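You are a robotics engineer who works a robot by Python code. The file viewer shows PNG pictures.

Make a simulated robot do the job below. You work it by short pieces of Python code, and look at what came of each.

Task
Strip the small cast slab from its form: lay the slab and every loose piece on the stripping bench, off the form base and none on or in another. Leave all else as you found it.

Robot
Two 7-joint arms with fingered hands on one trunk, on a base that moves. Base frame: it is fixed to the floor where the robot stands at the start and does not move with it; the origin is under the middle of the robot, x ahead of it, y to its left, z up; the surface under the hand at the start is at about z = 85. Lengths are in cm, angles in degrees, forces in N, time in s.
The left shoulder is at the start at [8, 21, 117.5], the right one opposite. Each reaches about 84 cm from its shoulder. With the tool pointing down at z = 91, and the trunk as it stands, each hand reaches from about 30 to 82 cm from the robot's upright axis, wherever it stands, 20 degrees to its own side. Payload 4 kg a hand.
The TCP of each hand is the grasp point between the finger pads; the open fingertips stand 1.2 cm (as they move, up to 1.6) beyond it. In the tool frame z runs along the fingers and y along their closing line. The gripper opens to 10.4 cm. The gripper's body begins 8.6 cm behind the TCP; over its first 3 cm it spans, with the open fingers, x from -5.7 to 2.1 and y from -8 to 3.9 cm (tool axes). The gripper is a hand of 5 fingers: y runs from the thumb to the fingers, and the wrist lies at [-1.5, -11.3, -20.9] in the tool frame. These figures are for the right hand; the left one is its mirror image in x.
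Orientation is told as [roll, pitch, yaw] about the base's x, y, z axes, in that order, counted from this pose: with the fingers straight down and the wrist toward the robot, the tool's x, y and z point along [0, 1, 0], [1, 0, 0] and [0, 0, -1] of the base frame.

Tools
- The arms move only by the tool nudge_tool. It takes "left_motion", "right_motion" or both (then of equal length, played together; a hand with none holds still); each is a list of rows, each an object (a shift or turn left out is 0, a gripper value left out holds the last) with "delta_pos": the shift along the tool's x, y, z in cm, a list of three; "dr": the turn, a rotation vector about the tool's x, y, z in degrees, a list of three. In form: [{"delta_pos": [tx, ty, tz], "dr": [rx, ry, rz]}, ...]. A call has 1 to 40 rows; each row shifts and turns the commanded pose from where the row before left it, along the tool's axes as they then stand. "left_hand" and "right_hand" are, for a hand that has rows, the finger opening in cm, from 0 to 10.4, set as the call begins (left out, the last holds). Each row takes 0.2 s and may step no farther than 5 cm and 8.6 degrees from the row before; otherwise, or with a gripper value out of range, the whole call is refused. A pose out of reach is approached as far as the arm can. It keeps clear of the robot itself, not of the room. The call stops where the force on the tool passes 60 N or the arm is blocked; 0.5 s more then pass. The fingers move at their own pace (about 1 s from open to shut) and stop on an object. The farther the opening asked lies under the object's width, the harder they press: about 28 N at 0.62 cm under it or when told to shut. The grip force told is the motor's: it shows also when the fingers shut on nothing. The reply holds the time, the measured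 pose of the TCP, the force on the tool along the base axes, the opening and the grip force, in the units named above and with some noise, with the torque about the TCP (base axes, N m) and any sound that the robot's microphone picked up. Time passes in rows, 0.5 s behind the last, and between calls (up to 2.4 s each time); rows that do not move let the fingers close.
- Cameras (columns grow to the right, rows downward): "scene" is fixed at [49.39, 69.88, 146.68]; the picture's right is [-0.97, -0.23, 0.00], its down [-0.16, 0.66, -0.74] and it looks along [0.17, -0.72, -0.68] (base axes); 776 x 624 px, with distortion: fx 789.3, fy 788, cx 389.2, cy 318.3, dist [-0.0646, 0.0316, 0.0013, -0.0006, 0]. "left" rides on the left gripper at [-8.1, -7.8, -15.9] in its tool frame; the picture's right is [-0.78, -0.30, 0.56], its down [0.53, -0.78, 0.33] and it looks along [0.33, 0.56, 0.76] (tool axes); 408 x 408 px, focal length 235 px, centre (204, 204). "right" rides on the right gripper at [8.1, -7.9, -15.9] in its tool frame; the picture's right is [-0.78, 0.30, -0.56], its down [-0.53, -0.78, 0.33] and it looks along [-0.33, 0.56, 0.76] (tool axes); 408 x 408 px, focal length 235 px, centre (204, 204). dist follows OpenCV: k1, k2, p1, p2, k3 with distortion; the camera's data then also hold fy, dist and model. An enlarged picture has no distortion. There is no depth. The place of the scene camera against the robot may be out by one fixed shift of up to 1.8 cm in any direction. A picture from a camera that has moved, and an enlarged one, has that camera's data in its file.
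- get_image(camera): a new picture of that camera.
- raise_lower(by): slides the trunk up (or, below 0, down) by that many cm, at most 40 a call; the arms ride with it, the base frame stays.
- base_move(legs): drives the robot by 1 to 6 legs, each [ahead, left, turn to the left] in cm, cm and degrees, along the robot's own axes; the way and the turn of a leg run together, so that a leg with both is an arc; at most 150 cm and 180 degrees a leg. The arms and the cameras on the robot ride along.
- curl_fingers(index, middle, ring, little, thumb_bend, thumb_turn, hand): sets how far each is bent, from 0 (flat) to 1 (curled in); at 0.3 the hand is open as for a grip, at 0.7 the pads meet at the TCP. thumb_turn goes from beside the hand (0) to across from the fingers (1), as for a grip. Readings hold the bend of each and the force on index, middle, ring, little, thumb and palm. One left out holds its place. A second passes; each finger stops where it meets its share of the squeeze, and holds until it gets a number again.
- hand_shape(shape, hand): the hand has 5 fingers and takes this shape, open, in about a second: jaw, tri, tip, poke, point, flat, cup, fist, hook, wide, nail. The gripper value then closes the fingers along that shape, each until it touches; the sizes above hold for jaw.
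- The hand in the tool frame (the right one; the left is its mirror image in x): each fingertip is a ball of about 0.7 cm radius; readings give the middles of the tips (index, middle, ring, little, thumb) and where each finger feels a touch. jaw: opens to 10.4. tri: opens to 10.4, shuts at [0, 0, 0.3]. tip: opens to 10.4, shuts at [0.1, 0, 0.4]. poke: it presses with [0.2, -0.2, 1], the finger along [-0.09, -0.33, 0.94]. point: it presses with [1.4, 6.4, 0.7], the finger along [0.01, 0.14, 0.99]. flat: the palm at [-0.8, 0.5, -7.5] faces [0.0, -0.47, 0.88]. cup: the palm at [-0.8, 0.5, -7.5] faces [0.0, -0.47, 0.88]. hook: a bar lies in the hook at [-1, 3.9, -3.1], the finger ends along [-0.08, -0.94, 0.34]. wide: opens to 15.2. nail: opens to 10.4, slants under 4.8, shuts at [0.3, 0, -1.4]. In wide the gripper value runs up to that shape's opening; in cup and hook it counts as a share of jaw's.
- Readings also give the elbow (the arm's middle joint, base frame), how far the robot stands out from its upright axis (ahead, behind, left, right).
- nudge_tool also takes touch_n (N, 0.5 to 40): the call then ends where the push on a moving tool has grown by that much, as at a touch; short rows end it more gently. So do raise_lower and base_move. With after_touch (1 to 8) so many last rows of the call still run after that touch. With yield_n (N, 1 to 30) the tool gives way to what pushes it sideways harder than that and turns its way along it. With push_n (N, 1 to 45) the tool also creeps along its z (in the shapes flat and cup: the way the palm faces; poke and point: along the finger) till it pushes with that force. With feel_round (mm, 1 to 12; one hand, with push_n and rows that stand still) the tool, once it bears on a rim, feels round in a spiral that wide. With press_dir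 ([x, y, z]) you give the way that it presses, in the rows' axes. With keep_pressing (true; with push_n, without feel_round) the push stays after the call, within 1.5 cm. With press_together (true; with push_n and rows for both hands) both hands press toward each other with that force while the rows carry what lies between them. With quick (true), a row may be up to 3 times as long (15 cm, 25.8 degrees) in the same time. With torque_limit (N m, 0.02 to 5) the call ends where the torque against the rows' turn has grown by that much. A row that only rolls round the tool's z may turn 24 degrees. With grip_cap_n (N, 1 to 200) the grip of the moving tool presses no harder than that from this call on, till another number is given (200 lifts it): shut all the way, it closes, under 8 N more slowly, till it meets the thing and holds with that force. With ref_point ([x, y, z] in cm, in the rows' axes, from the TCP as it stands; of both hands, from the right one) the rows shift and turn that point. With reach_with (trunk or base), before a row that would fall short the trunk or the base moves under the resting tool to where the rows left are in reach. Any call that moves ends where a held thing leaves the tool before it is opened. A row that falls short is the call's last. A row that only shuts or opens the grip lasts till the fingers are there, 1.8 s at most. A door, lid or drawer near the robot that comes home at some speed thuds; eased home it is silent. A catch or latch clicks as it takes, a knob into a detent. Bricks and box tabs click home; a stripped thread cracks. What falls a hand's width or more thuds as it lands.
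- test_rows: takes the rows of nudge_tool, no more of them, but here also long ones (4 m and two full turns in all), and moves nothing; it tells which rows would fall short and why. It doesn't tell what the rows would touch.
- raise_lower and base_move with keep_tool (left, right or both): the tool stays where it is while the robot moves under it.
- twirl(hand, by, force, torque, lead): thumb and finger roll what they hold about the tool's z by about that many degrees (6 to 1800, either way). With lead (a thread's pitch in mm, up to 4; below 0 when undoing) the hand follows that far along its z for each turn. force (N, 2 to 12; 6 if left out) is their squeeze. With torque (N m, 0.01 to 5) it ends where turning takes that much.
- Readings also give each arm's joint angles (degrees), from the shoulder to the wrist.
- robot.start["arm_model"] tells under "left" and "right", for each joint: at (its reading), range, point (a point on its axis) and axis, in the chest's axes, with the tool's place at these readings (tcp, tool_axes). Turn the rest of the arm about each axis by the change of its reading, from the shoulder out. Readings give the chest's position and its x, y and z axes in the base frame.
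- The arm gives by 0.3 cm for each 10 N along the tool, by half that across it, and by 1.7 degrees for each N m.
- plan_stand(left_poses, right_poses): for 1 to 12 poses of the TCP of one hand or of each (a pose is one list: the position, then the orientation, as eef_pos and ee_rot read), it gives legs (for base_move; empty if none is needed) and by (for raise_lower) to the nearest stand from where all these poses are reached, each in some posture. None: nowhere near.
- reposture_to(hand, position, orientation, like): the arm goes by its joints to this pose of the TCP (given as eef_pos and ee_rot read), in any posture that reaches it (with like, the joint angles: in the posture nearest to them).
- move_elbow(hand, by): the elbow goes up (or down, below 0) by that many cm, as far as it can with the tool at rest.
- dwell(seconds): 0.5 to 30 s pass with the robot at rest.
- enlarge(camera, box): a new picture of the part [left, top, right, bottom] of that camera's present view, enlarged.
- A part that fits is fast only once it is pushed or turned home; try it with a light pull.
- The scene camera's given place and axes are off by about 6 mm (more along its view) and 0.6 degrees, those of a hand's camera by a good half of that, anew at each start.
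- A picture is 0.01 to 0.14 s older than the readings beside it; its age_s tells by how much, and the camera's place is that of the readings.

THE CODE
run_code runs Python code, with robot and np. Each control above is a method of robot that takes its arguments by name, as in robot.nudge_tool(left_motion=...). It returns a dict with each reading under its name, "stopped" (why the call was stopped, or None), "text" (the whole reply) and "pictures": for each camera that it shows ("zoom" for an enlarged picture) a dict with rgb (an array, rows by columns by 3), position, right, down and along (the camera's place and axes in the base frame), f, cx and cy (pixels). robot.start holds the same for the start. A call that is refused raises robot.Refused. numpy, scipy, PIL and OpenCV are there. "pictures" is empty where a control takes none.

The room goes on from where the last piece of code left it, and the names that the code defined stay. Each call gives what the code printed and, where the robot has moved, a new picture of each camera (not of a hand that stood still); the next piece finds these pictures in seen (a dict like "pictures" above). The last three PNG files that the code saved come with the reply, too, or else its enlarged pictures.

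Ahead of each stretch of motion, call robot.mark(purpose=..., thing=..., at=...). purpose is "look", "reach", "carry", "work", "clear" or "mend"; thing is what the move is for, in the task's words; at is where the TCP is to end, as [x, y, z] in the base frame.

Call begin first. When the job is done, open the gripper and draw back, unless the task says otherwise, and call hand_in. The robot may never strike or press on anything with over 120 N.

Request:
begin()

```text
The code runs in /workdir/runs/start0.
t: 0.0
left_eef_pos: [44.1, 34.61, 101.18]
left_ee_rot: [-0.1, 0.1, 0.0]
left_wrist_force: [0.2, 0.9, -0.1]
left_moment: [0.0, -0.02, 0.01]
left_width: 10.38
left_finger_force: 0.0
left_shape: jaw
left_bend: [0.3, 0.3, 0.3, 0.3, 0.3, 0.97]
left_finger forces: [0.0, 0.0, 0.0, 0.1, 0.0, 0.0]
left_fingertips: [[-0.58, 5.86, 0.29], [1.08, 5.91, 0.47], [2.78, 6.02, -0.12], [4.26, 5.66, -1.91], [-0.05, -5.88, 0.2]]
left_joint angles: [54.3, 46.0, -26.9, 114.4, 39.7, -113.5, 1.4]
left_elbow: [19.26, 37.93, 95.55]
right_eef_pos: [61.08, -1.74, 102.22]
right_ee_rot: [-0.1, 0.2, 0.1]
right_wrist_force: [-0.6, 0.0, -0.5]
right_moment: [0.02, 0.01, 0.02]
right_width: 10.36
right_finger_force: 0.0
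right_shape: jaw
right_bend: [0.3, 0.3, 0.3, 0.3, 0.3, 0.97]
right_finger forces: [0.0, 0.1, 0.0, 0.0, 0.0, 0.0]
right_fingertips: [[0.59, 5.82, 0.26], [-1.15, 5.93, 0.37], [-2.86, 5.91, -0.05], [-4.31, 5.72, -1.89], [-0.03, -5.93, 0.2]]
right_joint angles: [-28.1, 60.5, 8.2, 74.4, -20.3, -98.2, 12.3]
right_elbow: [30.25, -9.18, 100.8]
trunk travel left (down, up): [-55.0, 29.0]
robot x, y, heading: [0.16, -0.16, -0.2]
stands out: [68.7, 27.0, 45.1, 29.6]
chest position: [0.21, 0.03, 117.51]
chest axes: [[1.0, 0.0, -0.0027], [0.0, 1.0, -0.0012], [0.0027, 0.0012, 1.0]]
at 0 s; pictures: scene, right, left
```

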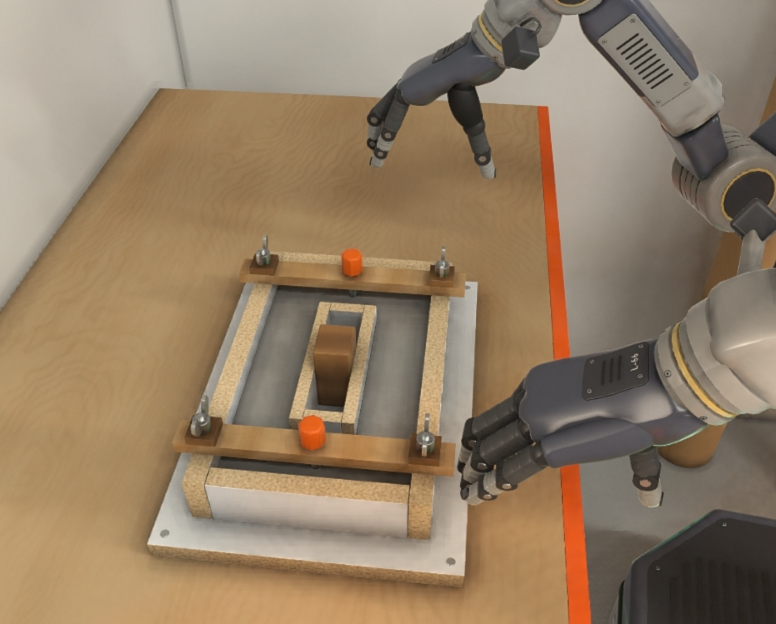

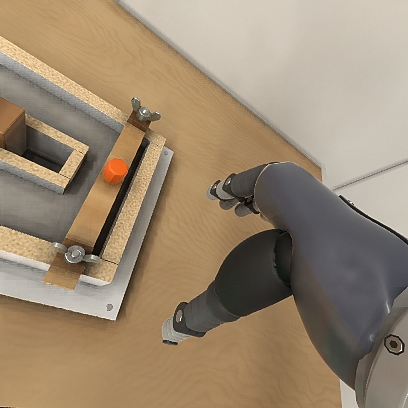

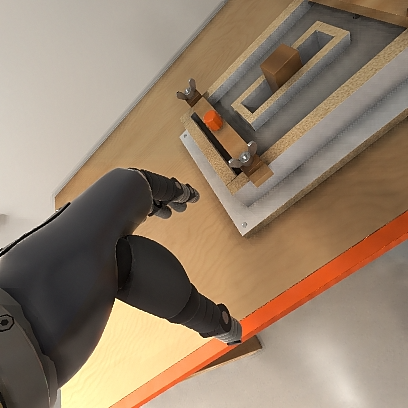

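```python
import numpy as np
from PIL import Image
print(robot.start.keys())
for k,v in robot.start['pictures'].items():
    print(k,{a:b for a,b in v.items() if a!='rgb'})
print(robot.start['arm_model'])
Z={}
def zoom(cam,box,name):
    r=robot.enlarge(camera=cam,box=box)
    p=r['pictures']['zoom']
    Z[name]=p
    Image.fromarray(p['rgb']).save(name+'.png')
    return p
p=zoom('scene',[130,220,500,600],'s_all')
print(p['rgb'].shape,{a:b for a,b in p.items() if a!='rgb'})
zoom('scene',[230,225,480,350],'s_far')
zoom('scene',[160,380,480,560],'s_near');
```

```text
dict_keys(['stopped', 'text', 't', 'left_eef_pos', 'left_ee_rot', 'left_wrist_force', 'left_moment', 'left_width', 'left_finger_force', 'left_shape', 'left_bend', 'left_finger forces', 'left_fingertips', 'left_joint angles', 'left_elbow', 'right_eef_pos', 'right_ee_rot', 'right_wrist_force', 'right_moment', 'right_width', 'right_finger_force', 'right_shape', 'right_bend', 'right_finger forces', 'right_fingertips', 'right_joint angles', 'right_elbow', 'trunk travel left (down, up)', 'robot x, y, heading', 'stands out', 'chest position', 'chest axes', 'pictures', 'arm_model'])
scene {'position': array([ 49.39,  69.88, 146.68]), 'right': array([-0.972 , -0.2348,  0.    ]), 'down': array([-0.1588,  0.6574, -0.7367]), 'along': array([ 0.173 , -0.716 , -0.6763]), 'f': 789.3, 'cx': 389.2, 'cy': 318.3, 'fy': 788.0, 'dist': array([-0.0646,  0.0316,  0.0013, -0.0006,  0.    ]), 'model': 'radial', 'age_s': 0.079}
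right {'position': array([ 53.17,   6.39, 118.14]), 'right': array([ 0.2946, -0.7765,  0.557 ]), 'down': array([-0.7776, -0.5335, -0.3327]), 'along': array([ 0.5556, -0.3351, -0.7609]), 'f': 235.1, 'cx': 204.0, 'cy': 204.0, 'age_s': 0.046}
left {'position': array([ 36.09,  26.69, 116.91]), 'right': array([-0.2979, -0.7762, -0.5557]), 'down': array([-0.777 ,  0.5353, -0.3312]), 'along': array([ 0.5546,  0.3331, -0.7626]), 'f': 235.1, 'cx': 204.0, 'cy': 204.0, 'age_s': 0.026}
{'left': {'at': [54.28, 45.97, -26.87, 114.41, 39.66, -113.54, 1.44], 'range': [[-107.0, 107.0], [-66.0, 124.0], [-147.0, 147.0], [2.0, 147.0], [-164.0, 164.0], [-115.0, 115.0], [-172.0, 172.0]], 'point': [[7.66, 20.84, 7.06], [7.68, 20.85, 0.06], [11.48, 26.11, -6.18], [18.88, 37.91, -22.03], [22.19, 36.42, -12.92], [32.15, 35.92, 4.88], [36.39, 35.93, -0.69]], 'axis': [[-0.0027, -0.0012, 1.0], [0.8118, -0.5839, 0.0015], [-0.4217, -0.5846, 0.6932], [0.5416, -0.7755, -0.3245], [-0.488, 0.0243, -0.8725], [-0.0199, -0.9997, -0.0167], [-0.6051, -0.0012, 0.7961]], 'slides': [False, False, False, False, False, False, False], 'tcp': [43.58, 34.45, -16.0], 'tool_axes': [[-0.0001, 1.0, 0.0015], [1.0, 0.0001, 0.0042], [0.0042, 0.0015, -1.0]]}, 'right': {'at': [-28.14, 60.47, 8.24, 74.36, -20.34, -98.15, 12.26], 'range': [[-107.0, 107.0], [-66.0, 124.0], [-147.0, 147.0], [2.0, 147.0], [-164.0, 164.0], [-115.0, 115.0], [-172.0, 172.0]], 'point': [[7.66, -21.16, 7.0], [7.68, -21.15, 0.0], [14.6, -17.45, -4.41], [29.75, -9.02, -16.43], [35.1, -7.75, -8.31], [49.06, -3.47, 5.94], [53.3, -3.47, 0.37]], 'axis': [[0.0027, 0.0012, -1.0], [0.4716, -0.8818, 0.0002], [0.7686, 0.411, -0.4902], [0.4049, -0.9058, -0.1247], [0.6842, 0.2096, 0.6986], [0.1687, -0.9773, 0.128], [0.6054, 0.0003, -0.796]], 'slides': [False, False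, False, False, False, False, False], 'tcp': [60.5, -1.96, -14.93], 'tool_axes': [[0.0003, 1.0, 0.0006], [1.0, -0.0003, 0.0044], [0.0044, 0.0006, -1.0]]}}
(628, 776, 3) {'position': array([ 49.39,  69.88, 146.68]), 'right': array([-0.972 , -0.2348,  0.    ]), 'down': array([-0.1588,  0.6574, -0.7367]), 'along': array([ 0.173 , -0.716 , -0.6763]), 'f': 1289.1, 'cx': 510.9, 'cy': 162.2, 'age_s': 0.079}
at 0 s; pictures: s_all.png, s_far.png, s_near.png
```

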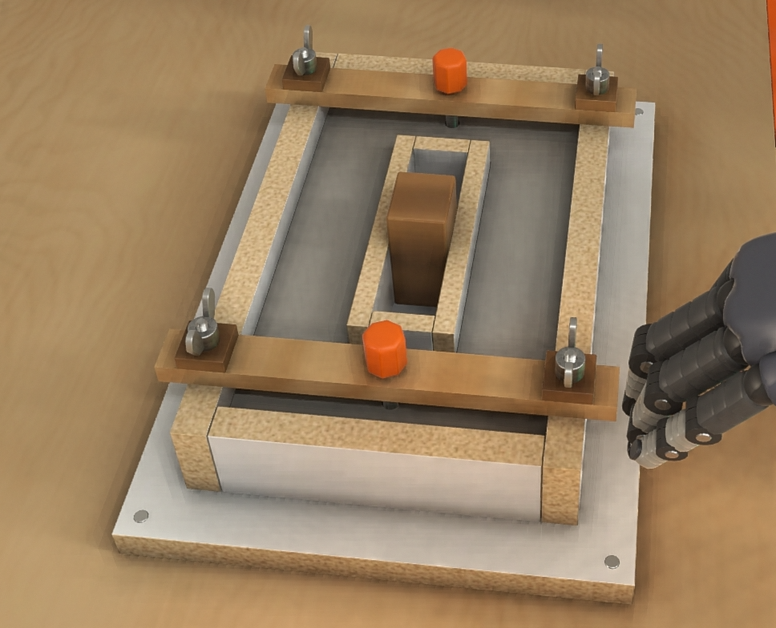

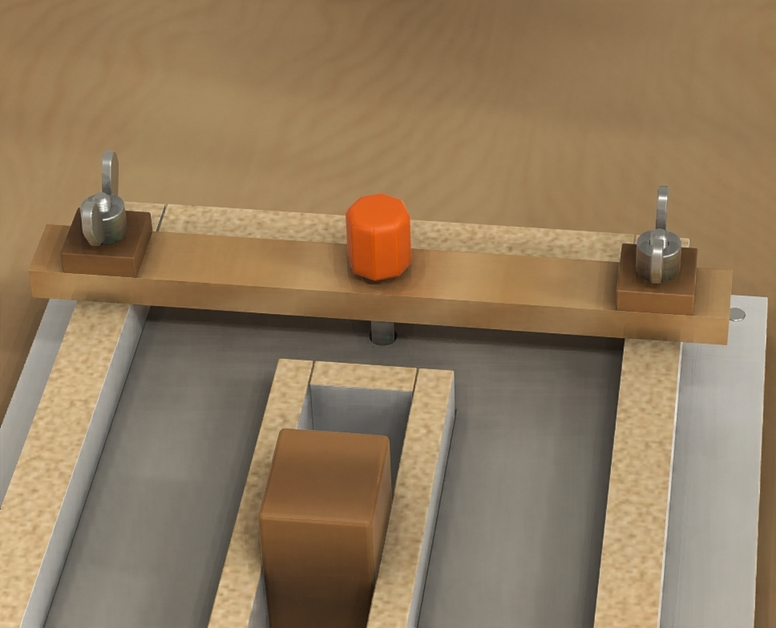

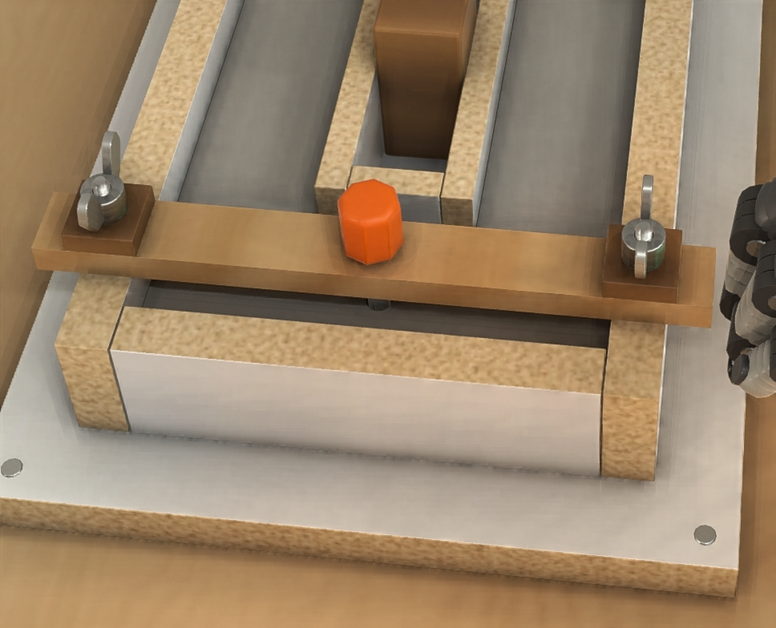

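```python
zoom('right',[0,20,200,330],'r_all')
zoom('left',[160,0,408,250],'l_all')
zoom('scene',[270,280,400,450],'s_core');
```

```text
at 0 s; pictures: r_all.png, l_all.png, s_core.png
```

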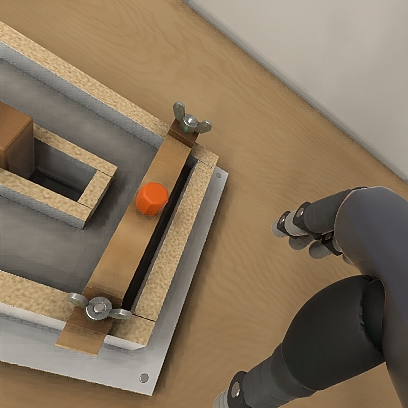

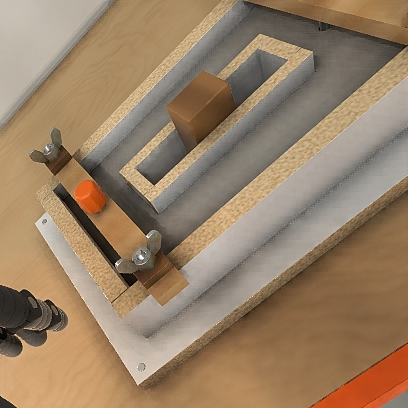

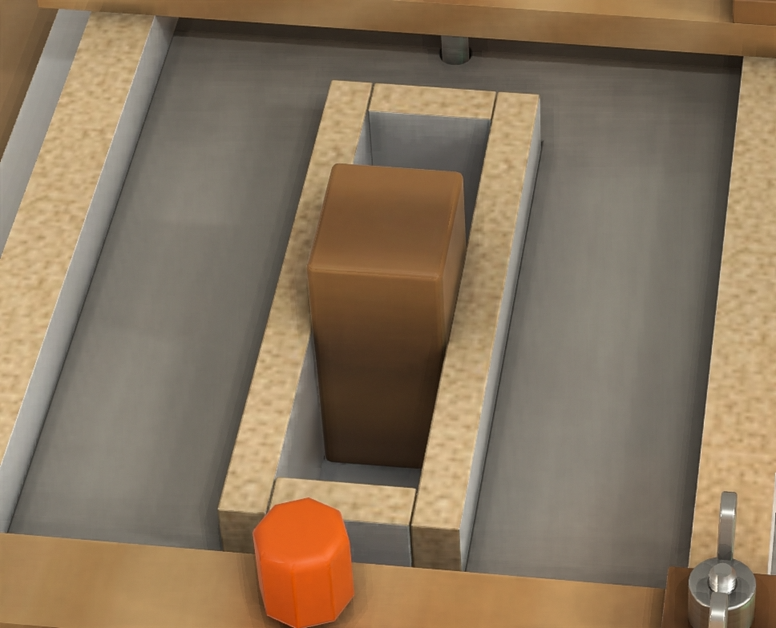

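```python
zoom('scene',[390,395,480,485],'s_n1')
zoom('scene',[165,385,255,475],'s_n2')
zoom('left',[205,125,295,215],'l_n1');
```

```text
at 0 s; pictures: s_n1.png, s_n2.png, l_n1.png
```

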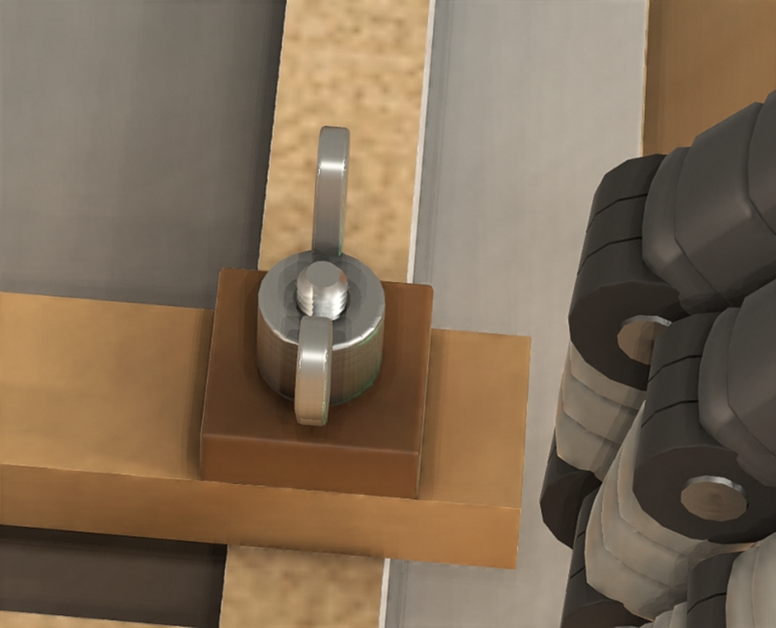

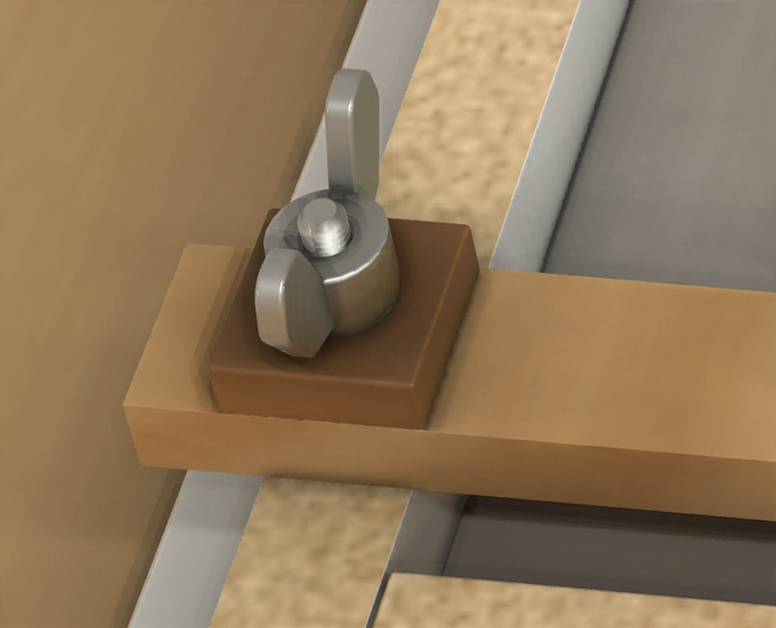

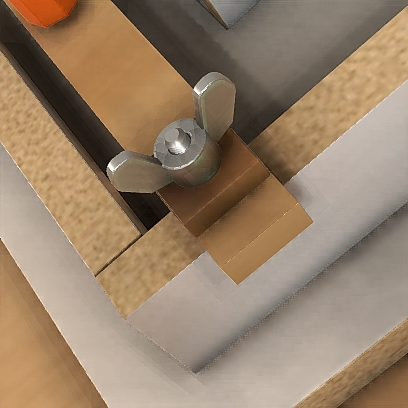

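```python
zoom('right',[30,220,130,320],'r_n1')
zoom('right',[90,85,190,195],'r_n2')
zoom('left',[220,10,360,150],'l_core');
```

```text
at 0 s; pictures: r_n1.png, r_n2.png, l_core.png
```

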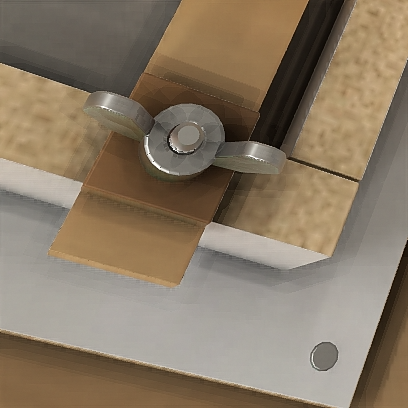

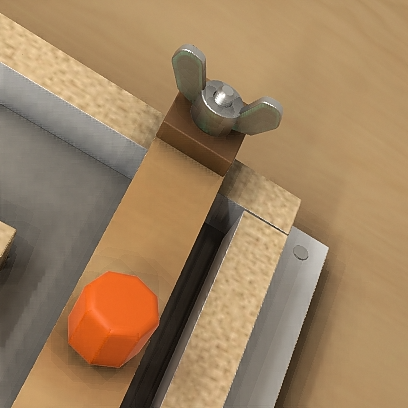

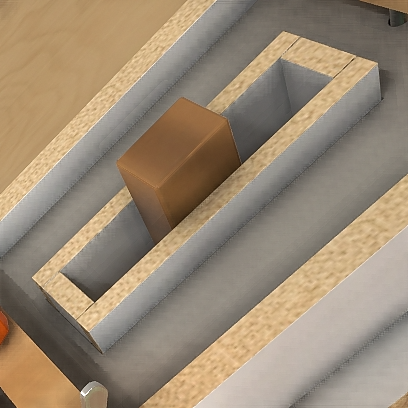

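```python
import cv2
S0=robot.start['pictures']
def ray(p,u,v):
    if 'dist' in p and p.get('dist') is not None:
        K=np.array([[p['f'],0,p['cx']],[0,p.get('fy',p['f']),p['cy']],[0,0,1]])
        xy=cv2.undistortPoints(np.array([[[u,v]]],float),K,np.array(p['dist'],float))[0,0]
    else:
        xy=[(u-p['cx'])/p['f'],(v-p['cy'])/p.get('fy',p['f'])]
    d=xy[0]*np.array(p['right'])+xy[1]*np.array(p['down'])+np.array(p['along'])
    return np.array(p['position'],float),d/np.linalg.norm(d)
def onz(p,u,v,z):
    o,d=ray(p,u,v); return o+d*(z-o[2])/d[2]
def tri(*obs):
    A=np.zeros((3,3));b=np.zeros(3);rs=[]
    for p,u,v in obs:
        o,d=ray(p,u,v);M=np.eye(3)-np.outer(d,d);A+=M;b+=M@o;rs.append((o,M))
    x=np.linalg.solve(A,b)
    return x,[round(float(np.linalg.norm(M@(x-o))),2) for o,M in rs]
def proj(p,X):
    X=np.atleast_2d(np.array(X,float))-np.array(p['position'])
    x=X@np.array(p['right']);y=X@np.array(p['down']);z=X@np.array(p['along'])
    x=x/z;y=y/z
    if p.get('dist') is not None:
        k1,k2,p1,p2,k3=p['dist'];r2=x*x+y*y;s=1+k1*r2+k2*r2**2+k3*r2**3
        x,y=x*s+2*p1*x*y+p2*(r2+2*x*x),y*s+p1*(r2+2*y*y)+2*p2*x*y
    return np.stack([p['f']*x+p['cx'],p.get('fy',p['f'])*y+p['cy']],1)
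np.set_printoptions(precision=2,suppress=True,linewidth=160)
print('stud near-left',tri((Z['s_n1'],321,274),(Z['l_n1'],174,136)))
print('stud near-right',tri((Z['s_far'],660,238),(Z['r_n1'],187,137)))
print('stud far-right',tri((Z['s_far'],103,200),(Z['r_n2'],226,92)))
print('stud far-left',tri((Z['s_n2'],320,211),(Z['l_all'],48,149)))
print('pin right top',tri((Z['s_far'],378,211),(Z['r_n2'],112,315)))
print('pin left top',tri((Z['s_near'],370,202),(Z['l_all'],87,190)))
print('screw near-left',tri((Z['s_near'],705,535),(Z['l_all'],142,367)))
print('screw far-left',tri((Z['s_near'],11,467),(Z['l_all'],44,221)))
print('screw near-right',tri((Z['s_far'],737,315),(Z['r_n1'],324,356)))
print('core corner near-right',tri((Z['s_core'],540,95),(Z['l_core'],378,63),(Z['r_all'],84,220)))
print('core corner far-right',tri((Z['s_core'],331,81),(Z['l_core'],285,31),(Z['r_all'],117,167)))
print('core corner near-left',tri((Z['s_core'],460,529),(Z['l_core'],82,323)))
print('core corner far-left',tri((Z['s_core'],220,511),(Z['l_core'],32,277)))
print('wedge',tri((Z['s_core'],463,173),(Z['l_core'],228,119)),tri((Z['s_core'],333,164),(Z['l_core'],183,97)),tri((Z['s_core'],310,267),(Z['l_core'],117,162)),tri((Z['s_core'],442,277),(Z['l_core'],157,189)))
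```

```text
stud near-left (array([55.75, 28.91, 94.72]), [0.77, 0.77])
stud near-right (array([58.49,  5.89, 95.21]), [0.64, 0.64])
stud far-right (array([77.76,  8.44, 95.04]), [0.44, 0.44])
stud far-left (array([74.98, 31.53, 94.58]), [0.86, 0.86])
pin right top (array([67.94,  7.17, 95.21]), [0.81, 0.81])
pin left top (array([65.42, 30.07, 94.62]), [0.73, 0.73])
screw near-left (array([51.87, 34.89, 86.18]), [0.8, 0.8])
screw far-left (array([76.86, 38.3 , 86.24]), [0.74, 0.74])
screw near-right (array([56.41, -0.69, 86.92]), [0.6, 0.6])
core corner near-right (array([64.56, 10.4 , 91.3 ]), [0.84, 0.42, 0.46])
core corner far-right (array([70.62, 11.14, 91.16]), [0.82, 0.41, 0.45])
core corner near-left (array([62.91, 26.34, 91.49]), [0.49, 0.49])
core corner far-left (array([68.82, 27.03, 91.07]), [0.65, 0.65])
wedge (array([65.65, 16.17, 93.34]), [0.57, 0.57]) (array([69.15, 16.58, 93.27]), [0.58, 0.58]) (array([68.46, 20.62, 93.44]), [0.61, 0.61]) (array([65.05, 20.16, 93.4 ]), [0.64, 0.64])
at 0 s; pictures: none, as the robot has not moved
```

```python
from scipy.spatial.transform import Rotation as Rot
R0=np.array([[0,1,0],[1,0,0],[0,0,-1]],float).T
def Rof(rpy): return Rot.from_euler('xyz',rpy,degrees=True).as_matrix()@R0
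def rpyof(R): return Rot.from_matrix(R@R0.T).as_euler('xyz',degrees=True)
st=robot.start
def tips(r,h): return np.array(r[h+'_eef_pos'])+np.array(r[h+'_fingertips'])@Rof(r[h+'_ee_rot']).T
from PIL import ImageDraw
def overlay(p,pts,name,lines=None,col=(255,0,0),scale=1):
    im=Image.fromarray(p['rgb'])
    if scale!=1: im=im.resize((im.width*scale,im.height*scale),Image.LANCZOS)
    d=ImageDraw.Draw(im)
    if pts is not None and len(pts):
        for u,v in (proj(p,pts)+0.5)*scale-0.5: d.ellipse([u-2,v-2,u+2,v+2],outline=col)
    for a,b in (lines or []):
        q=(proj(p,[a,b])+0.5)*scale-0.5; d.line([tuple(q[0]),tuple(q[1])],fill=(0,255,0))
    im.save(name+'.png')
p=zoom('scene',[350,90,520,200],'s_rh'); overlay(p,tips(st,'right'),'s_rh'); print(proj(p,tips(st,'right')))
p=zoom('scene',[440,410,680,530],'s_lh'); overlay(p,tips(st,'left'),'s_lh'); print(proj(p,tips(st,'left')))
p=zoom('right',[140,160,300,360],'r_h'); overlay(p,tips(st,'right'),'r_h'); print(proj(p,tips(st,'right')))
```

```text
[[163.96 403.77]
 [176.69 369.48]
 [193.94 318.16]
 [215.38 221.36]
 [665.   449.15]]
[[186.37 273.06]
 [173.2  336.54]
 [159.5  382.67]
 [173.94 393.88]
 [725.51 392.35]]
[[189.9   62.77]
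 [216.69  81.72]
 [248.09  97.82]
 [296.4  104.59]
 [110.61 333.49]]
at 0 s; pictures: s_rh.png, s_lh.png, r_h.png
```

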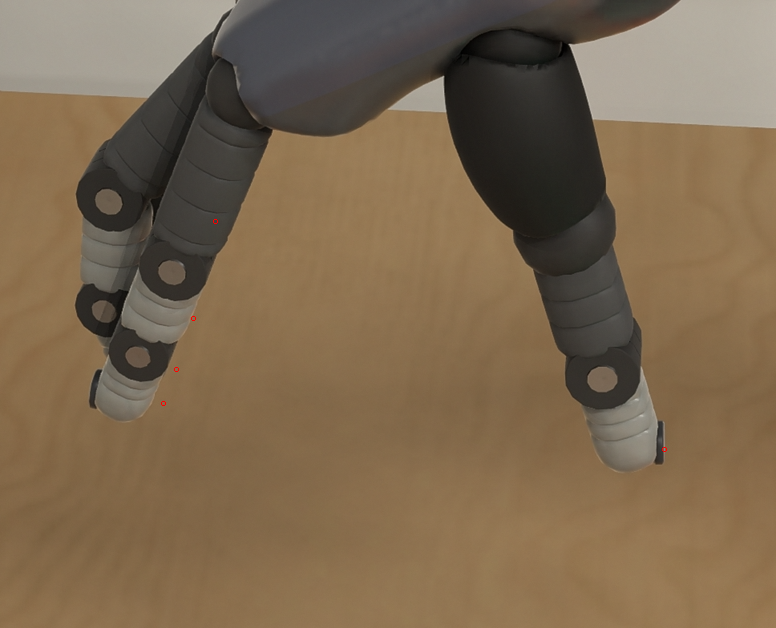

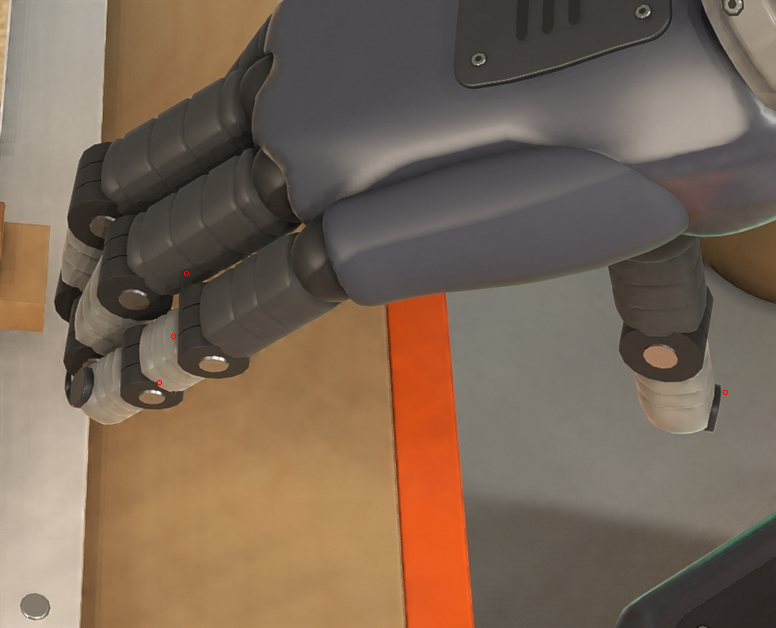

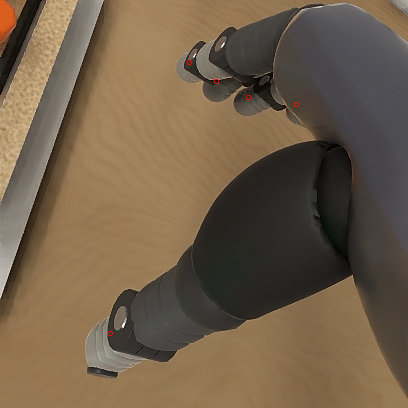

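```python
from scipy.optimize import least_squares
zoom('left',[130,160,290,360],'l_h'); overlay(Z['l_h'],tips(st,'left'),'l_h'); print(proj(Z['l_h'],tips(st,'left')))
# observation store: name -> list of (picture, cam, u, v)
def camof(n): return {'s':'scene','l':'left','r':'right'}[n[0]]
OBS={
'stud_NL':[('s_n1',321,274),('l_n1',174,136)],
'stud_NR':[('s_far',660,238),('r_n1',187,137)],
'stud_FR':[('s_far',103,200),('r_n2',226,92)],
'stud_FL':[('s_n2',320,211),('l_all',48,149)],
'pin_R':[('s_far',378,211),('r_n2',112,315)],
'scr_NL':[('s_near',705,535),('l_all',142,367)],
'scr_FL':[('s_near',11,467),('l_all',44,221)],
'scr_NR':[('s_far',737,315),('r_n1',324,356)],
'core_NR':[('s_core',540,95),('l_core',378,63),('r_all',84,220)],
'core_FR':[('s_core',331,81),('l_core',285,31),('r_all',117,167)],
'core_NL':[('s_core',460,529),('l_core',82,323)],
'core_FL':[('s_core',220,511),('l_core',32,277)],
'w_NR':[('s_core',463,173),('l_core',228,119)],
'w_FR':[('s_core',333,164),('l_core',183,97)],
'w_FL':[('s_core',310,267),('l_core',117,162)],
'w_NL':[('s_core',442,277),('l_core',157,189)],
'barL_N1':[('s_n1',531,337),('l_n1',303,207)],
'barL_N2':[('s_n1',520,508),('l_n1',226,265)],
'barR_N1':[('s_far',729,316),('r_n1',48,254)],
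'barR_N2':[('s_far',732,271),('r_n1',178,288)],
'sideN_L':[('s_near',659,397),('l_n1',126,319)],
'sideN_Lb':[('s_near',654,480),('l_n1',195,373)],
'sideN_Li':[('s_near',604,393),('l_n1',95,275)],
'base_NL':[('s_near',738,570),('l_all',137,386)],
}
KNOWN=[('s_rh',tips(st,'right')[0],124,396),('s_rh',tips(st,'right')[4],626,443),('s_lh',tips(st,'left')[3],108,395),('s_lh',tips(st,'left')[4],675,402)]
def corr(p,cam,c):
    q=dict(p);A=np.array([p['right'],p['down'],p['along']],float).T
    A2=A@Rot.from_rotvec(np.radians(c[3:])).as_matrix()
    q['position']=np.array(p['position'])+A@c[:3];q['right'],q['down'],q['along']=A2.T
    return q
def BA():
    names=list(OBS);X0=np.array([tri(*[(Z[n],u,v) for n,u,v in OBS[k]])[0] for k in names])
    def res(x):
        C={'scene':x[:6],'left':x[6:12],'right':x[12:18]};X=x[18:].reshape(-1,3);r=[]
        cache={}
        def P(n):
            if n not in cache: cache[n]=corr(Z[n],camof(n),C[camof(n)])
            return cache[n]
        for k,Xk in zip(names,X):
            for n,u,v in OBS[k]:
                p=P(n);dist=np.linalg.norm(Xk-p['position'])
                r+=list((proj(p,Xk)[0]-[u,v])/p['f']*dist/0.05)
        for n,Xk,u,v in KNOWN:
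            p=P(n);dist=np.linalg.norm(Xk-p['position'])
            r+=list((proj(p,Xk)[0]-[u,v])/p['f']*dist/0.15)
        r+=list(x[:3]/1.2)+list(x[3:6]/0.5)+list(x[6:9]/0.25)+list(x[9:12]/0.3)+list(x[12:15]/0.25)+list(x[15:18]/0.3)
        D=dict(zip(names,X))
        for grp in LEVEL:
            zz=np.array([D[g][2] for g in grp]);r+=list((zz-zz.mean())/0.05)
        return np.array(r)
    s=least_squares(res,np.r_[np.zeros(18),X0.ravel()],loss='soft_l1')
    C={'scene':s.x[:6],'left':s.x[6:12],'right':s.x[12:18]}
    return C,dict(zip(names,s.x[18:].reshape(-1,3))),s
LEVEL=[['stud_NL','stud_NR','stud_FR','stud_FL'],['scr_NL','scr_FL','scr_NR'],['core_NR','core_FR','core_NL','core_FL'],['w_NR','w_FR','w_FL','w_NL'],['barL_N1','barL_N2','barR_N1','barR_N2']]
CC,PT,s=BA()
print(CC,s.cost,np.abs(s.fun).max())
for k,v in PT.items(): print(k,v)
```

```text
[[172.05  56.8 ]
 [147.7   76.74]
 [113.43  89.83]
 [ 65.61 100.18]
 [255.07 325.31]]
{'scene': array([ 1.93,  0.4 ,  0.78,  0.26, -0.59, -0.12]), 'left': array([-0.05, -0.76, -0.13,  0.14, -0.04, -0.18]), 'right': array([-0.03, -0.38,  0.19, -0.05, -0.07, -0.02])} 44.40526780650879 7.572986333610687
stud_NL [54.98 28.74 95.74]
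stud_NR [58.07  6.09 95.67]
stud_FR [76.7   8.62 95.71]
stud_FL [73.65 31.21 95.67]
pin_R [66.96  7.42 96.03]
scr_NL [51.34 34.54 87.32]
scr_FL [75.6  37.86 87.36]
scr_NR [56.1  -0.43 87.34]
core_NR [64.   10.57 92.33]
core_FR [69.79 11.3  92.29]
core_NL [62.05 26.29 92.4 ]
core_FL [67.6  26.96 92.33]
w_NR [64.39 16.64 94.75]
w_FR [67.74 17.06 94.7 ]
w_FL [67.15 20.85 94.74]
w_NL [63.84 20.43 94.74]
barL_N1 [52.61 27.13 93.37]
barL_N2 [52.33 29.59 93.37]
barR_N1 [55.38  7.01 93.42]
barR_N2 [55.74  4.47 93.38]
sideN_L [53.43 32.91 92.32]
sideN_Lb [53.47 32.95 87.4 ]
sideN_Li [55.28 33.19 92.36]
base_NL [50.01 35.63 87.38]
at 0 s; pictures: l_h.png
```

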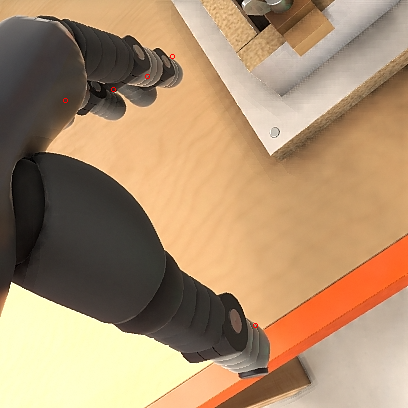

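```python
tl=tips(st,'left');tr=tips(st,'right')
KNOWN+= [('l_h',tl[0],170,72),('l_h',tl[1],142,92),('l_h',tl[2],112,105),('l_h',tl[4],255,350),('r_h',tr[0],190,68),('r_h',tr[1],217,88),('r_h',tr[2],248,102),('r_h',tr[4],104,348)]
CC,PT,s=BA()
def CP(n): return corr(Z[n],camof(n),CC[camof(n)])
for k in OBS:
    print(k,PT[k],[ (n,np.round(proj(CP(n),PT[k])[0]-[u,v],1).tolist()) for n,u,v in OBS[k]])
for n,X,u,v in KNOWN: print(n,proj(CP(n),X)[0]-[u,v])
print(CC)
```

```text
stud_NL [54.99 28.65 95.57] [('s_n1', [-1.0, 5.1]), ('l_n1', [1.4, -0.4])]
stud_NR [58.12  5.9  95.5 ] [('s_far', [-1.3, -1.8]), ('r_n1', [-1.2, 0.9])]
stud_FR [76.8   8.45 95.54] [('s_far', [-0.8, -0.3]), ('r_n2', [-0.5, 0.9])]
stud_FL [73.72 31.11 95.5 ] [('s_n2', [3.0, 4.5]), ('l_all', [-0.3, -3.3])]
pin_R [67.03  7.24 95.86] [('s_far', [11.1, 1.7]), ('r_n2', [1.9, -3.1])]
scr_NL [51.36 34.45 87.11] [('s_near', [0.1, -0.7]), ('l_all', [-0.2, 0.1])]
scr_FL [75.69 37.77 87.15] [('s_near', [-0.5, -0.4]), ('l_all', [0.1, 0.2])]
scr_NR [56.15 -0.65 87.14] [('s_far', [-0.7, 0.0]), ('r_n1', [-0.1, 0.6])]
core_NR [64.06 10.4  92.15] [('s_core', [-1.4, -0.5]), ('l_core', [0.1, -0.1]), ('r_all', [-0.2, 0.2])]
core_FR [69.87 11.14 92.11] [('s_core', [1.3, -0.9]), ('l_core', [-0.2, -0.0]), ('r_all', [0.0, -0.2])]
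core_NL [62.09 26.18 92.22] [('s_core', [-10.8, -0.5]), ('l_core', [1.8, 6.2])]
core_FL [67.66 26.85 92.15] [('s_core', [-0.2, -1.8]), ('l_core', [-0.1, 0.5])]
w_NR [64.44 16.51 94.59] [('s_core', [-0.7, 0.1]), ('l_core', [0.3, 0.2])]
w_FR [67.8  16.92 94.54] [('s_core', [1.0, -0.0]), ('l_core', [-0.4, -0.3])]
w_FL [67.21 20.73 94.57] [('s_core', [-0.1, -0.0]), ('l_core', [0.0, 0.1])]
w_NL [63.88 20.31 94.57] [('s_core', [0.1, 0.9]), ('l_core', [0.1, -0.3])]
barL_N1 [52.62 27.03 93.2 ] [('s_n1', [3.2, 2.7]), ('l_n1', [-0.4, -2.9])]
barL_N2 [52.34 29.5  93.2 ] [('s_n1', [-0.7, -3.0]), ('l_n1', [-0.3, 1.0])]
barR_N1 [55.42  6.82 93.24] [('s_far', [1.1, 2.1]), ('r_n1', [1.0, -0.6])]
barR_N2 [55.78  4.28 93.2 ] [('s_far', [0.8, -0.2]), ('r_n1', [0.0, -0.8])]
sideN_L [53.45 32.82 92.14] [('s_near', [0.6, 0.7]), ('l_n1', [-0.1, -1.3])]
sideN_Lb [53.49 32.85 87.2 ] [('s_near', [-0.0, -0.0]), ('l_n1', [0.0, 0.1])]
sideN_Li [55.29 33.1  92.18] [('s_near', [-0.3, -0.3]), ('l_n1', [0.0, 0.5])]
base_NL [50.02 35.54 87.18] [('s_near', [0.2, 0.2]), ('l_all', [-0.0, -0.1])]
s_rh [-4.28  0.48]
s_rh [-2.21 -1.37]
s_lh [ 0.65 -0.77]
s_lh [ 0.91 -6.11]
l_h [0.39 1.81]
l_h [4.09 1.12]
l_h [-0.14  0.93]
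l_h [-3.39 -1.98]
r_h [-0.81  0.14]
r_h [-0.6  -0.77]
r_h [0.26 1.54]
r_h [ 3.39 -1.14]
{'scene': array([ 1.97,  0.48,  0.78,  0.3 , -0.62, -0.12]), 'left': array([ 0.06, -0.71, -0.07,  0.21,  0.05, -0.21]), 'right': array([ 0.07, -0.29,  0.34, -0.07, -0.07, -0.06])}
at 0 s; pictures: none, as the robot has not moved
```

```python
OBS.pop('core_NL');OBS.pop('pin_R')
CC,PT,s=BA()
studs=np.array([PT[k] for k in ['stud_NL','stud_NR','stud_FR','stud_FL']])
C0=studs.mean(0);C0[2]=0
d1=(PT['stud_FL']-PT['stud_NL']+PT['stud_FR']-PT['stud_NR']);d2=(PT['stud_NL']-PT['stud_NR']+PT['stud_FL']-PT['stud_FR'])
print(np.degrees(np.arctan2(d1[1],d1[0])),np.degrees(np.arctan2(-d2[0],d2[1])))
TH=(np.degrees(np.arctan2(d1[1],d1[0]))+np.degrees(np.arctan2(-d2[0],d2[1])))/2
RF=Rot.from_euler('z',TH,degrees=True).as_matrix()
def toF(X): return (np.array(X)-C0)@RF
def frF(F): return np.array(F,float)@RF.T+C0
print(C0,TH)
for k in PT: print(k,toF(PT[k]))
def mF(n,u,v,z): return toF(onz(CP(n),u,v,z))
zt=92.15
print('side near inner/outer',mF('s_near',606,349,zt),mF('s_near',604,393,zt))
print('side far L end',mF('s_near',56,343,zt),mF('s_near',110,348,zt),mF('s_near',122,307,zt))
print('side far R end',mF('s_far',166,205,zt),mF('s_far',128,203,zt),mF('s_far',158,232,zt))
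print('side near R end',mF('s_far',689,240,zt),mF('r_n1',358,182,zt),mF('r_n1',331,257,zt),mF('r_n1',290,157,zt))
print('r_n2', mF('r_n2',301,202,zt),mF('r_n2',289,234,zt),mF('r_n2',244,210,zt))
print('core', [mF('s_core',u,v,zt) for u,v in [(331,81),(373,84),(370,112),(495,92),(491,119),(540,95),(220,511),(270,513),(274,479),(415,488),(411,526),(460,529)]])
print('bar L',[mF('s_near',u,v,93.2) for u,v in [(32,250),(53,192),(715,248),(712,306)]])
print('bar R',[mF('s_far',u,v,93.2) for u,v in [(30,267),(48,225),(732,271),(729,316)]])
for zz in [94.0,94.1,94.2]: print('block',zz,[mF('s_n1',u,v,zz) for u,v in [(220,268),(433,286),(420,452),(201,434)]])
print('block bottom',[mF('s_n1',u,v,93.2) for u,v in [(418,497),(201,479)]])
Z['s0']=S0['scene'];Z['l0']=S0['left'];Z['r0']=S0['right']
print('base corners',[mF('s0',u,v,87.15) for u,v in [(147,545),(464,576),(478,282)]])
for zz in [85,85.3,85.6]: print('base bottom',zz,mF('s_near',736,598,zz),mF('s_near',738,570,87.15))
for nm,(u,v) in dict(farR=(160,88),nearR=(549,106),tapeR=(537,106),nearL=(591,620),tapeL=(570,620),far2=(0,310)).items(): print(nm,onz(CP('s0'),u,v,85.3))
```

```text
Traceback (most recent call last):
  File "code9", line 2, in <module>
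    CC,PT,s=BA()
            ~~^^
  File "code7", line 57, in BA
    s=least_squares(res,np.r_[np.zeros(18),X0.ravel()],loss='soft_l1')
  File "code7", line 55, in res
    zz=np.array([D[g][2] for g in grp]);r+=list((zz-zz.mean())/0.05)
                 ~^^^
KeyError: 'core_NL'
at 0 s; pictures: none, as the robot has not moved
```

```python
LEVEL[2].remove('core_NL')
CC,PT,s=BA()
studs=np.array([PT[k] for k in ['stud_NL','stud_NR','stud_FR','stud_FL']])
C0=studs.mean(0);C0[2]=0
d1=(PT['stud_FL']-PT['stud_NL']+PT['stud_FR']-PT['stud_NR']);d2=(PT['stud_NL']-PT['stud_NR']+PT['stud_FL']-PT['stud_FR'])
print(np.degrees(np.arctan2(d1[1],d1[0])),np.degrees(np.arctan2(-d2[0],d2[1])))
TH=(np.degrees(np.arctan2(d1[1],d1[0]))+np.degrees(np.arctan2(-d2[0],d2[1])))/2
RF=Rot.from_euler('z',TH,degrees=True).as_matrix()
def toF(X): return (np.array(X)-C0)@RF
def frF(F): return np.array(F,float)@RF.T+C0
print(C0,TH)
for k in PT: print(k,toF(PT[k]))
def mF(n,u,v,z): return toF(onz(CP(n),u,v,z))
zt=92.15
print('side near inner/outer',mF('s_near',606,349,zt),mF('s_near',604,393,zt))
print('side far L end',mF('s_near',56,343,zt),mF('s_near',110,348,zt),mF('s_near',122,307,zt))
print('side far R end',mF('s_far',166,205,zt),mF('s_far',128,203,zt),mF('s_far',158,232,zt))
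print('side near R end',mF('s_far',689,240,zt),mF('r_n1',358,182,zt),mF('r_n1',331,257,zt),mF('r_n1',290,157,zt))
print('r_n2', mF('r_n2',301,202,zt),mF('r_n2',289,234,zt),mF('r_n2',244,210,zt))
print('core', [mF('s_core',u,v,zt) for u,v in [(331,81),(373,84),(370,112),(495,92),(491,119),(540,95),(220,511),(270,513),(274,479),(415,488),(411,526),(460,529)]])
print('bar L',[mF('s_near',u,v,93.2) for u,v in [(32,250),(53,192),(715,248),(712,306)]])
print('bar R',[mF('s_far',u,v,93.2) for u,v in [(30,267),(48,225),(732,271),(729,316)]])
for zz in [94.0,94.1,94.2]: print('block',zz,[mF('s_n1',u,v,zz) for u,v in [(220,268),(433,286),(420,452),(201,434)]])
print('block bottom',[mF('s_n1',u,v,93.2) for u,v in [(418,497),(201,479)]])
Z['s0']=S0['scene'];Z['l0']=S0['left'];Z['r0']=S0['right']
print('base corners',[mF('s0',u,v,87.15) for u,v in [(147,545),(464,576),(478,282)]])
for zz in [85,85.3,85.6]: print('base bottom',zz,mF('s_near',736,598,zz),mF('s_near',738,570,87.15))
for nm,(u,v) in dict(farR=(160,88),nearR=(549,106),tapeR=(537,106),nearL=(591,620),tapeL=(570,620),far2=(0,310)).items(): print(nm,onz(CP('s0'),u,v,85.3))
```

```text
7.663156334999377 7.790311357236102
[65.94 18.51  0.  ] 7.72673384611774
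stud_NL [-9.47 11.5  95.54]
stud_NR [ -9.43 -11.48  95.46]
stud_FR [  9.45 -11.47  95.49]
stud_FL [ 9.44 11.45 95.46]
scr_NL [-12.31  17.77  87.1 ]
scr_FL [12.28 17.79 87.13]
scr_NR [-12.25 -17.7   87.12]
core_NR [-2.92 -7.84 92.08]
core_FR [ 2.95 -7.88 92.04]
core_FL [ 2.87  8.02 92.08]
w_NR [-1.72 -1.81 94.54]
w_FR [ 1.67 -1.86 94.49]
w_FL [ 1.59  2.   94.53]
w_NL [-1.77  2.04 94.53]
barL_N1 [-12.04  10.23  93.18]
barL_N2 [-11.99  12.72  93.18]
barR_N1 [-11.98 -10.21  93.22]
barR_N2 [-11.96 -12.77  93.18]
sideN_L [-10.45  15.87  92.13]
sideN_Lb [-10.41  15.9   87.19]
sideN_Li [-8.58 15.9  92.17]
base_NL [-13.49  19.03  87.19]
side near inner/outer [-8.49 14.14 92.15] [-8.59 15.91 92.15]
side far L end [10.26 15.93 92.15] [ 8.36 15.93 92.15] [ 8.43 14.21 92.15]
side far R end [  8.49 -15.66  92.15] [  9.89 -15.63  92.15] [  8.45 -14.08  92.15]
side near R end [-10.36 -15.61  92.15] [ -8.49 -15.78  92.15] [-10.37 -15.82  92.15] [ -8.44 -14.    92.15]
r_n2 [ 10.11 -15.82  92.15] [  8.39 -15.83  92.15] [  8.28 -13.98  92.15]
core [array([ 2.96, -7.73, 92.15]), array([ 1.76, -7.73, 92.15]), array([ 1.65, -6.55, 92.15]), array([-1.69, -7.75, 92.15]), array([-1.74, -6.62, 92.15]), array([-2.96, -7.76, 92.15]), array([ 2.82,  8.13, 92.15]), array([ 1.61,  8.06, 92.15]), array([ 1.72,  6.99, 92.15]), array([-1.74,  6.9 , 92.15]), array([-1.83,  8.1 , 92.15]), array([-3.01,  8.06, 92.15])]
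bar L [array([11.89, 12.9 , 93.2 ]), array([11.97, 10.24, 93.2 ]), array([-11.96,  10.22,  93.2 ]), array([-11.98,  12.74,  93.2 ])]
bar R [array([ 12.01, -10.41,  93.2 ]), array([ 11.98, -12.76,  93.2 ]), array([-11.93, -12.73,  93.2 ]), array([-11.93, -10.32,  93.2 ])]
block 94.0 [array([-8.2 , 10.21, 94.  ]), array([-10.78,  10.21,  94.  ]), array([-10.78,  12.71,  94.  ]), array([-8.2 , 12.73, 94.  ])]
block 94.1 [array([-8.2 , 10.29, 94.1 ]), array([-10.78,  10.29,  94.1 ]), array([-10.79,  12.79,  94.1 ]), array([-8.21, 12.8 , 94.1 ])]
block 94.2 [array([-8.21, 10.37, 94.2 ]), array([-10.78,  10.37,  94.2 ]), array([-10.79,  12.86,  94.2 ]), array([-8.22, 12.88, 94.2 ])]
block bottom [array([-10.79,  12.76,  93.2 ]), array([-8.22, 12.77, 93.2 ])]
base corners [array([13.33, 19.16, 87.15]), array([-13.46,  19.04,  87.15]), array([-13.45, -18.82,  87.15])]
base bottom 85 [-13.53  18.85  85.  ] [-13.48  19.02  87.15]
base bottom 85.3 [-13.52  19.01  85.3 ] [-13.48  19.02  87.15]
base bottom 85.6 [-13.51  19.18  85.6 ] [-13.48  19.02  87.15]
farR [116.76 -43.07  85.3 ]
nearR [ 51.43 -51.83  85.3 ]
tapeR [ 53.34 -51.33  85.3 ]
nearL [39.42 35.97 85.3 ]
tapeL [41.08 36.37 85.3 ]
far2 [108.94  14.15  85.3 ]
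at 0 s; pictures: none, as the robot has not moved
```

```python
zoom('scene',[325,242,385,312],'s_pinR')
zoom('left',[330,0,390,60],'l_pinR')
zoom('left',[20,60,240,280],'l_left');
```

```text
at 0 s; pictures: s_pinR.png, l_pinR.png, l_left.png
```

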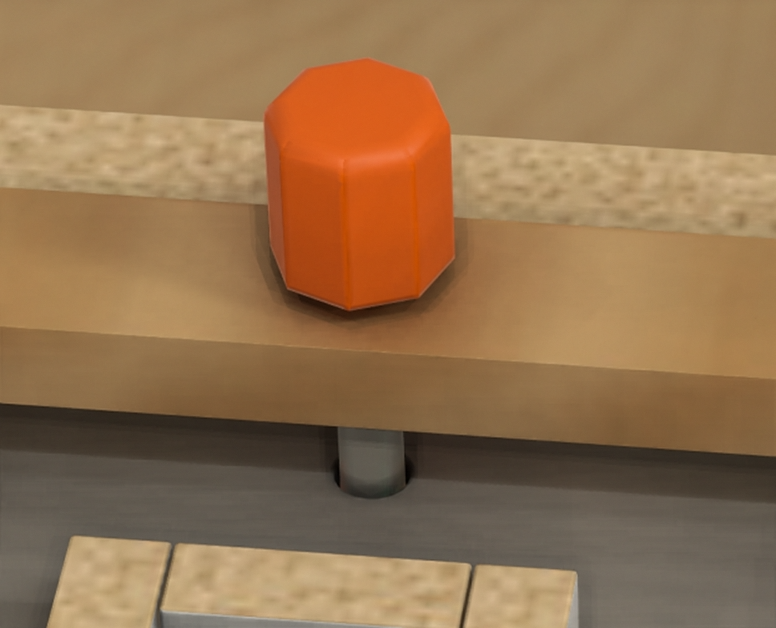

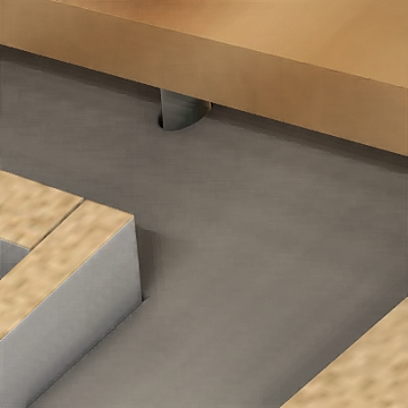

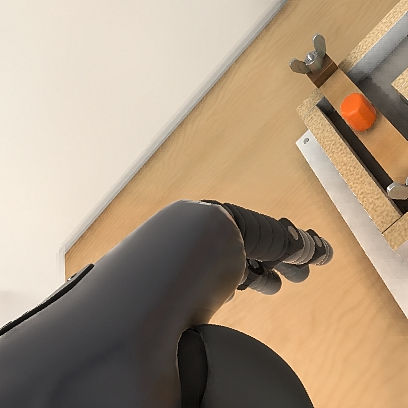

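```python
zoom('scene',[235,225,300,290],'s_n4')
zoom('scene',[540,330,776,624],'s_base')
zoom('left',[120,220,408,408],'l_floor');
```

```text
at 0 s; pictures: s_n4.png, s_base.png, l_floor.png
```

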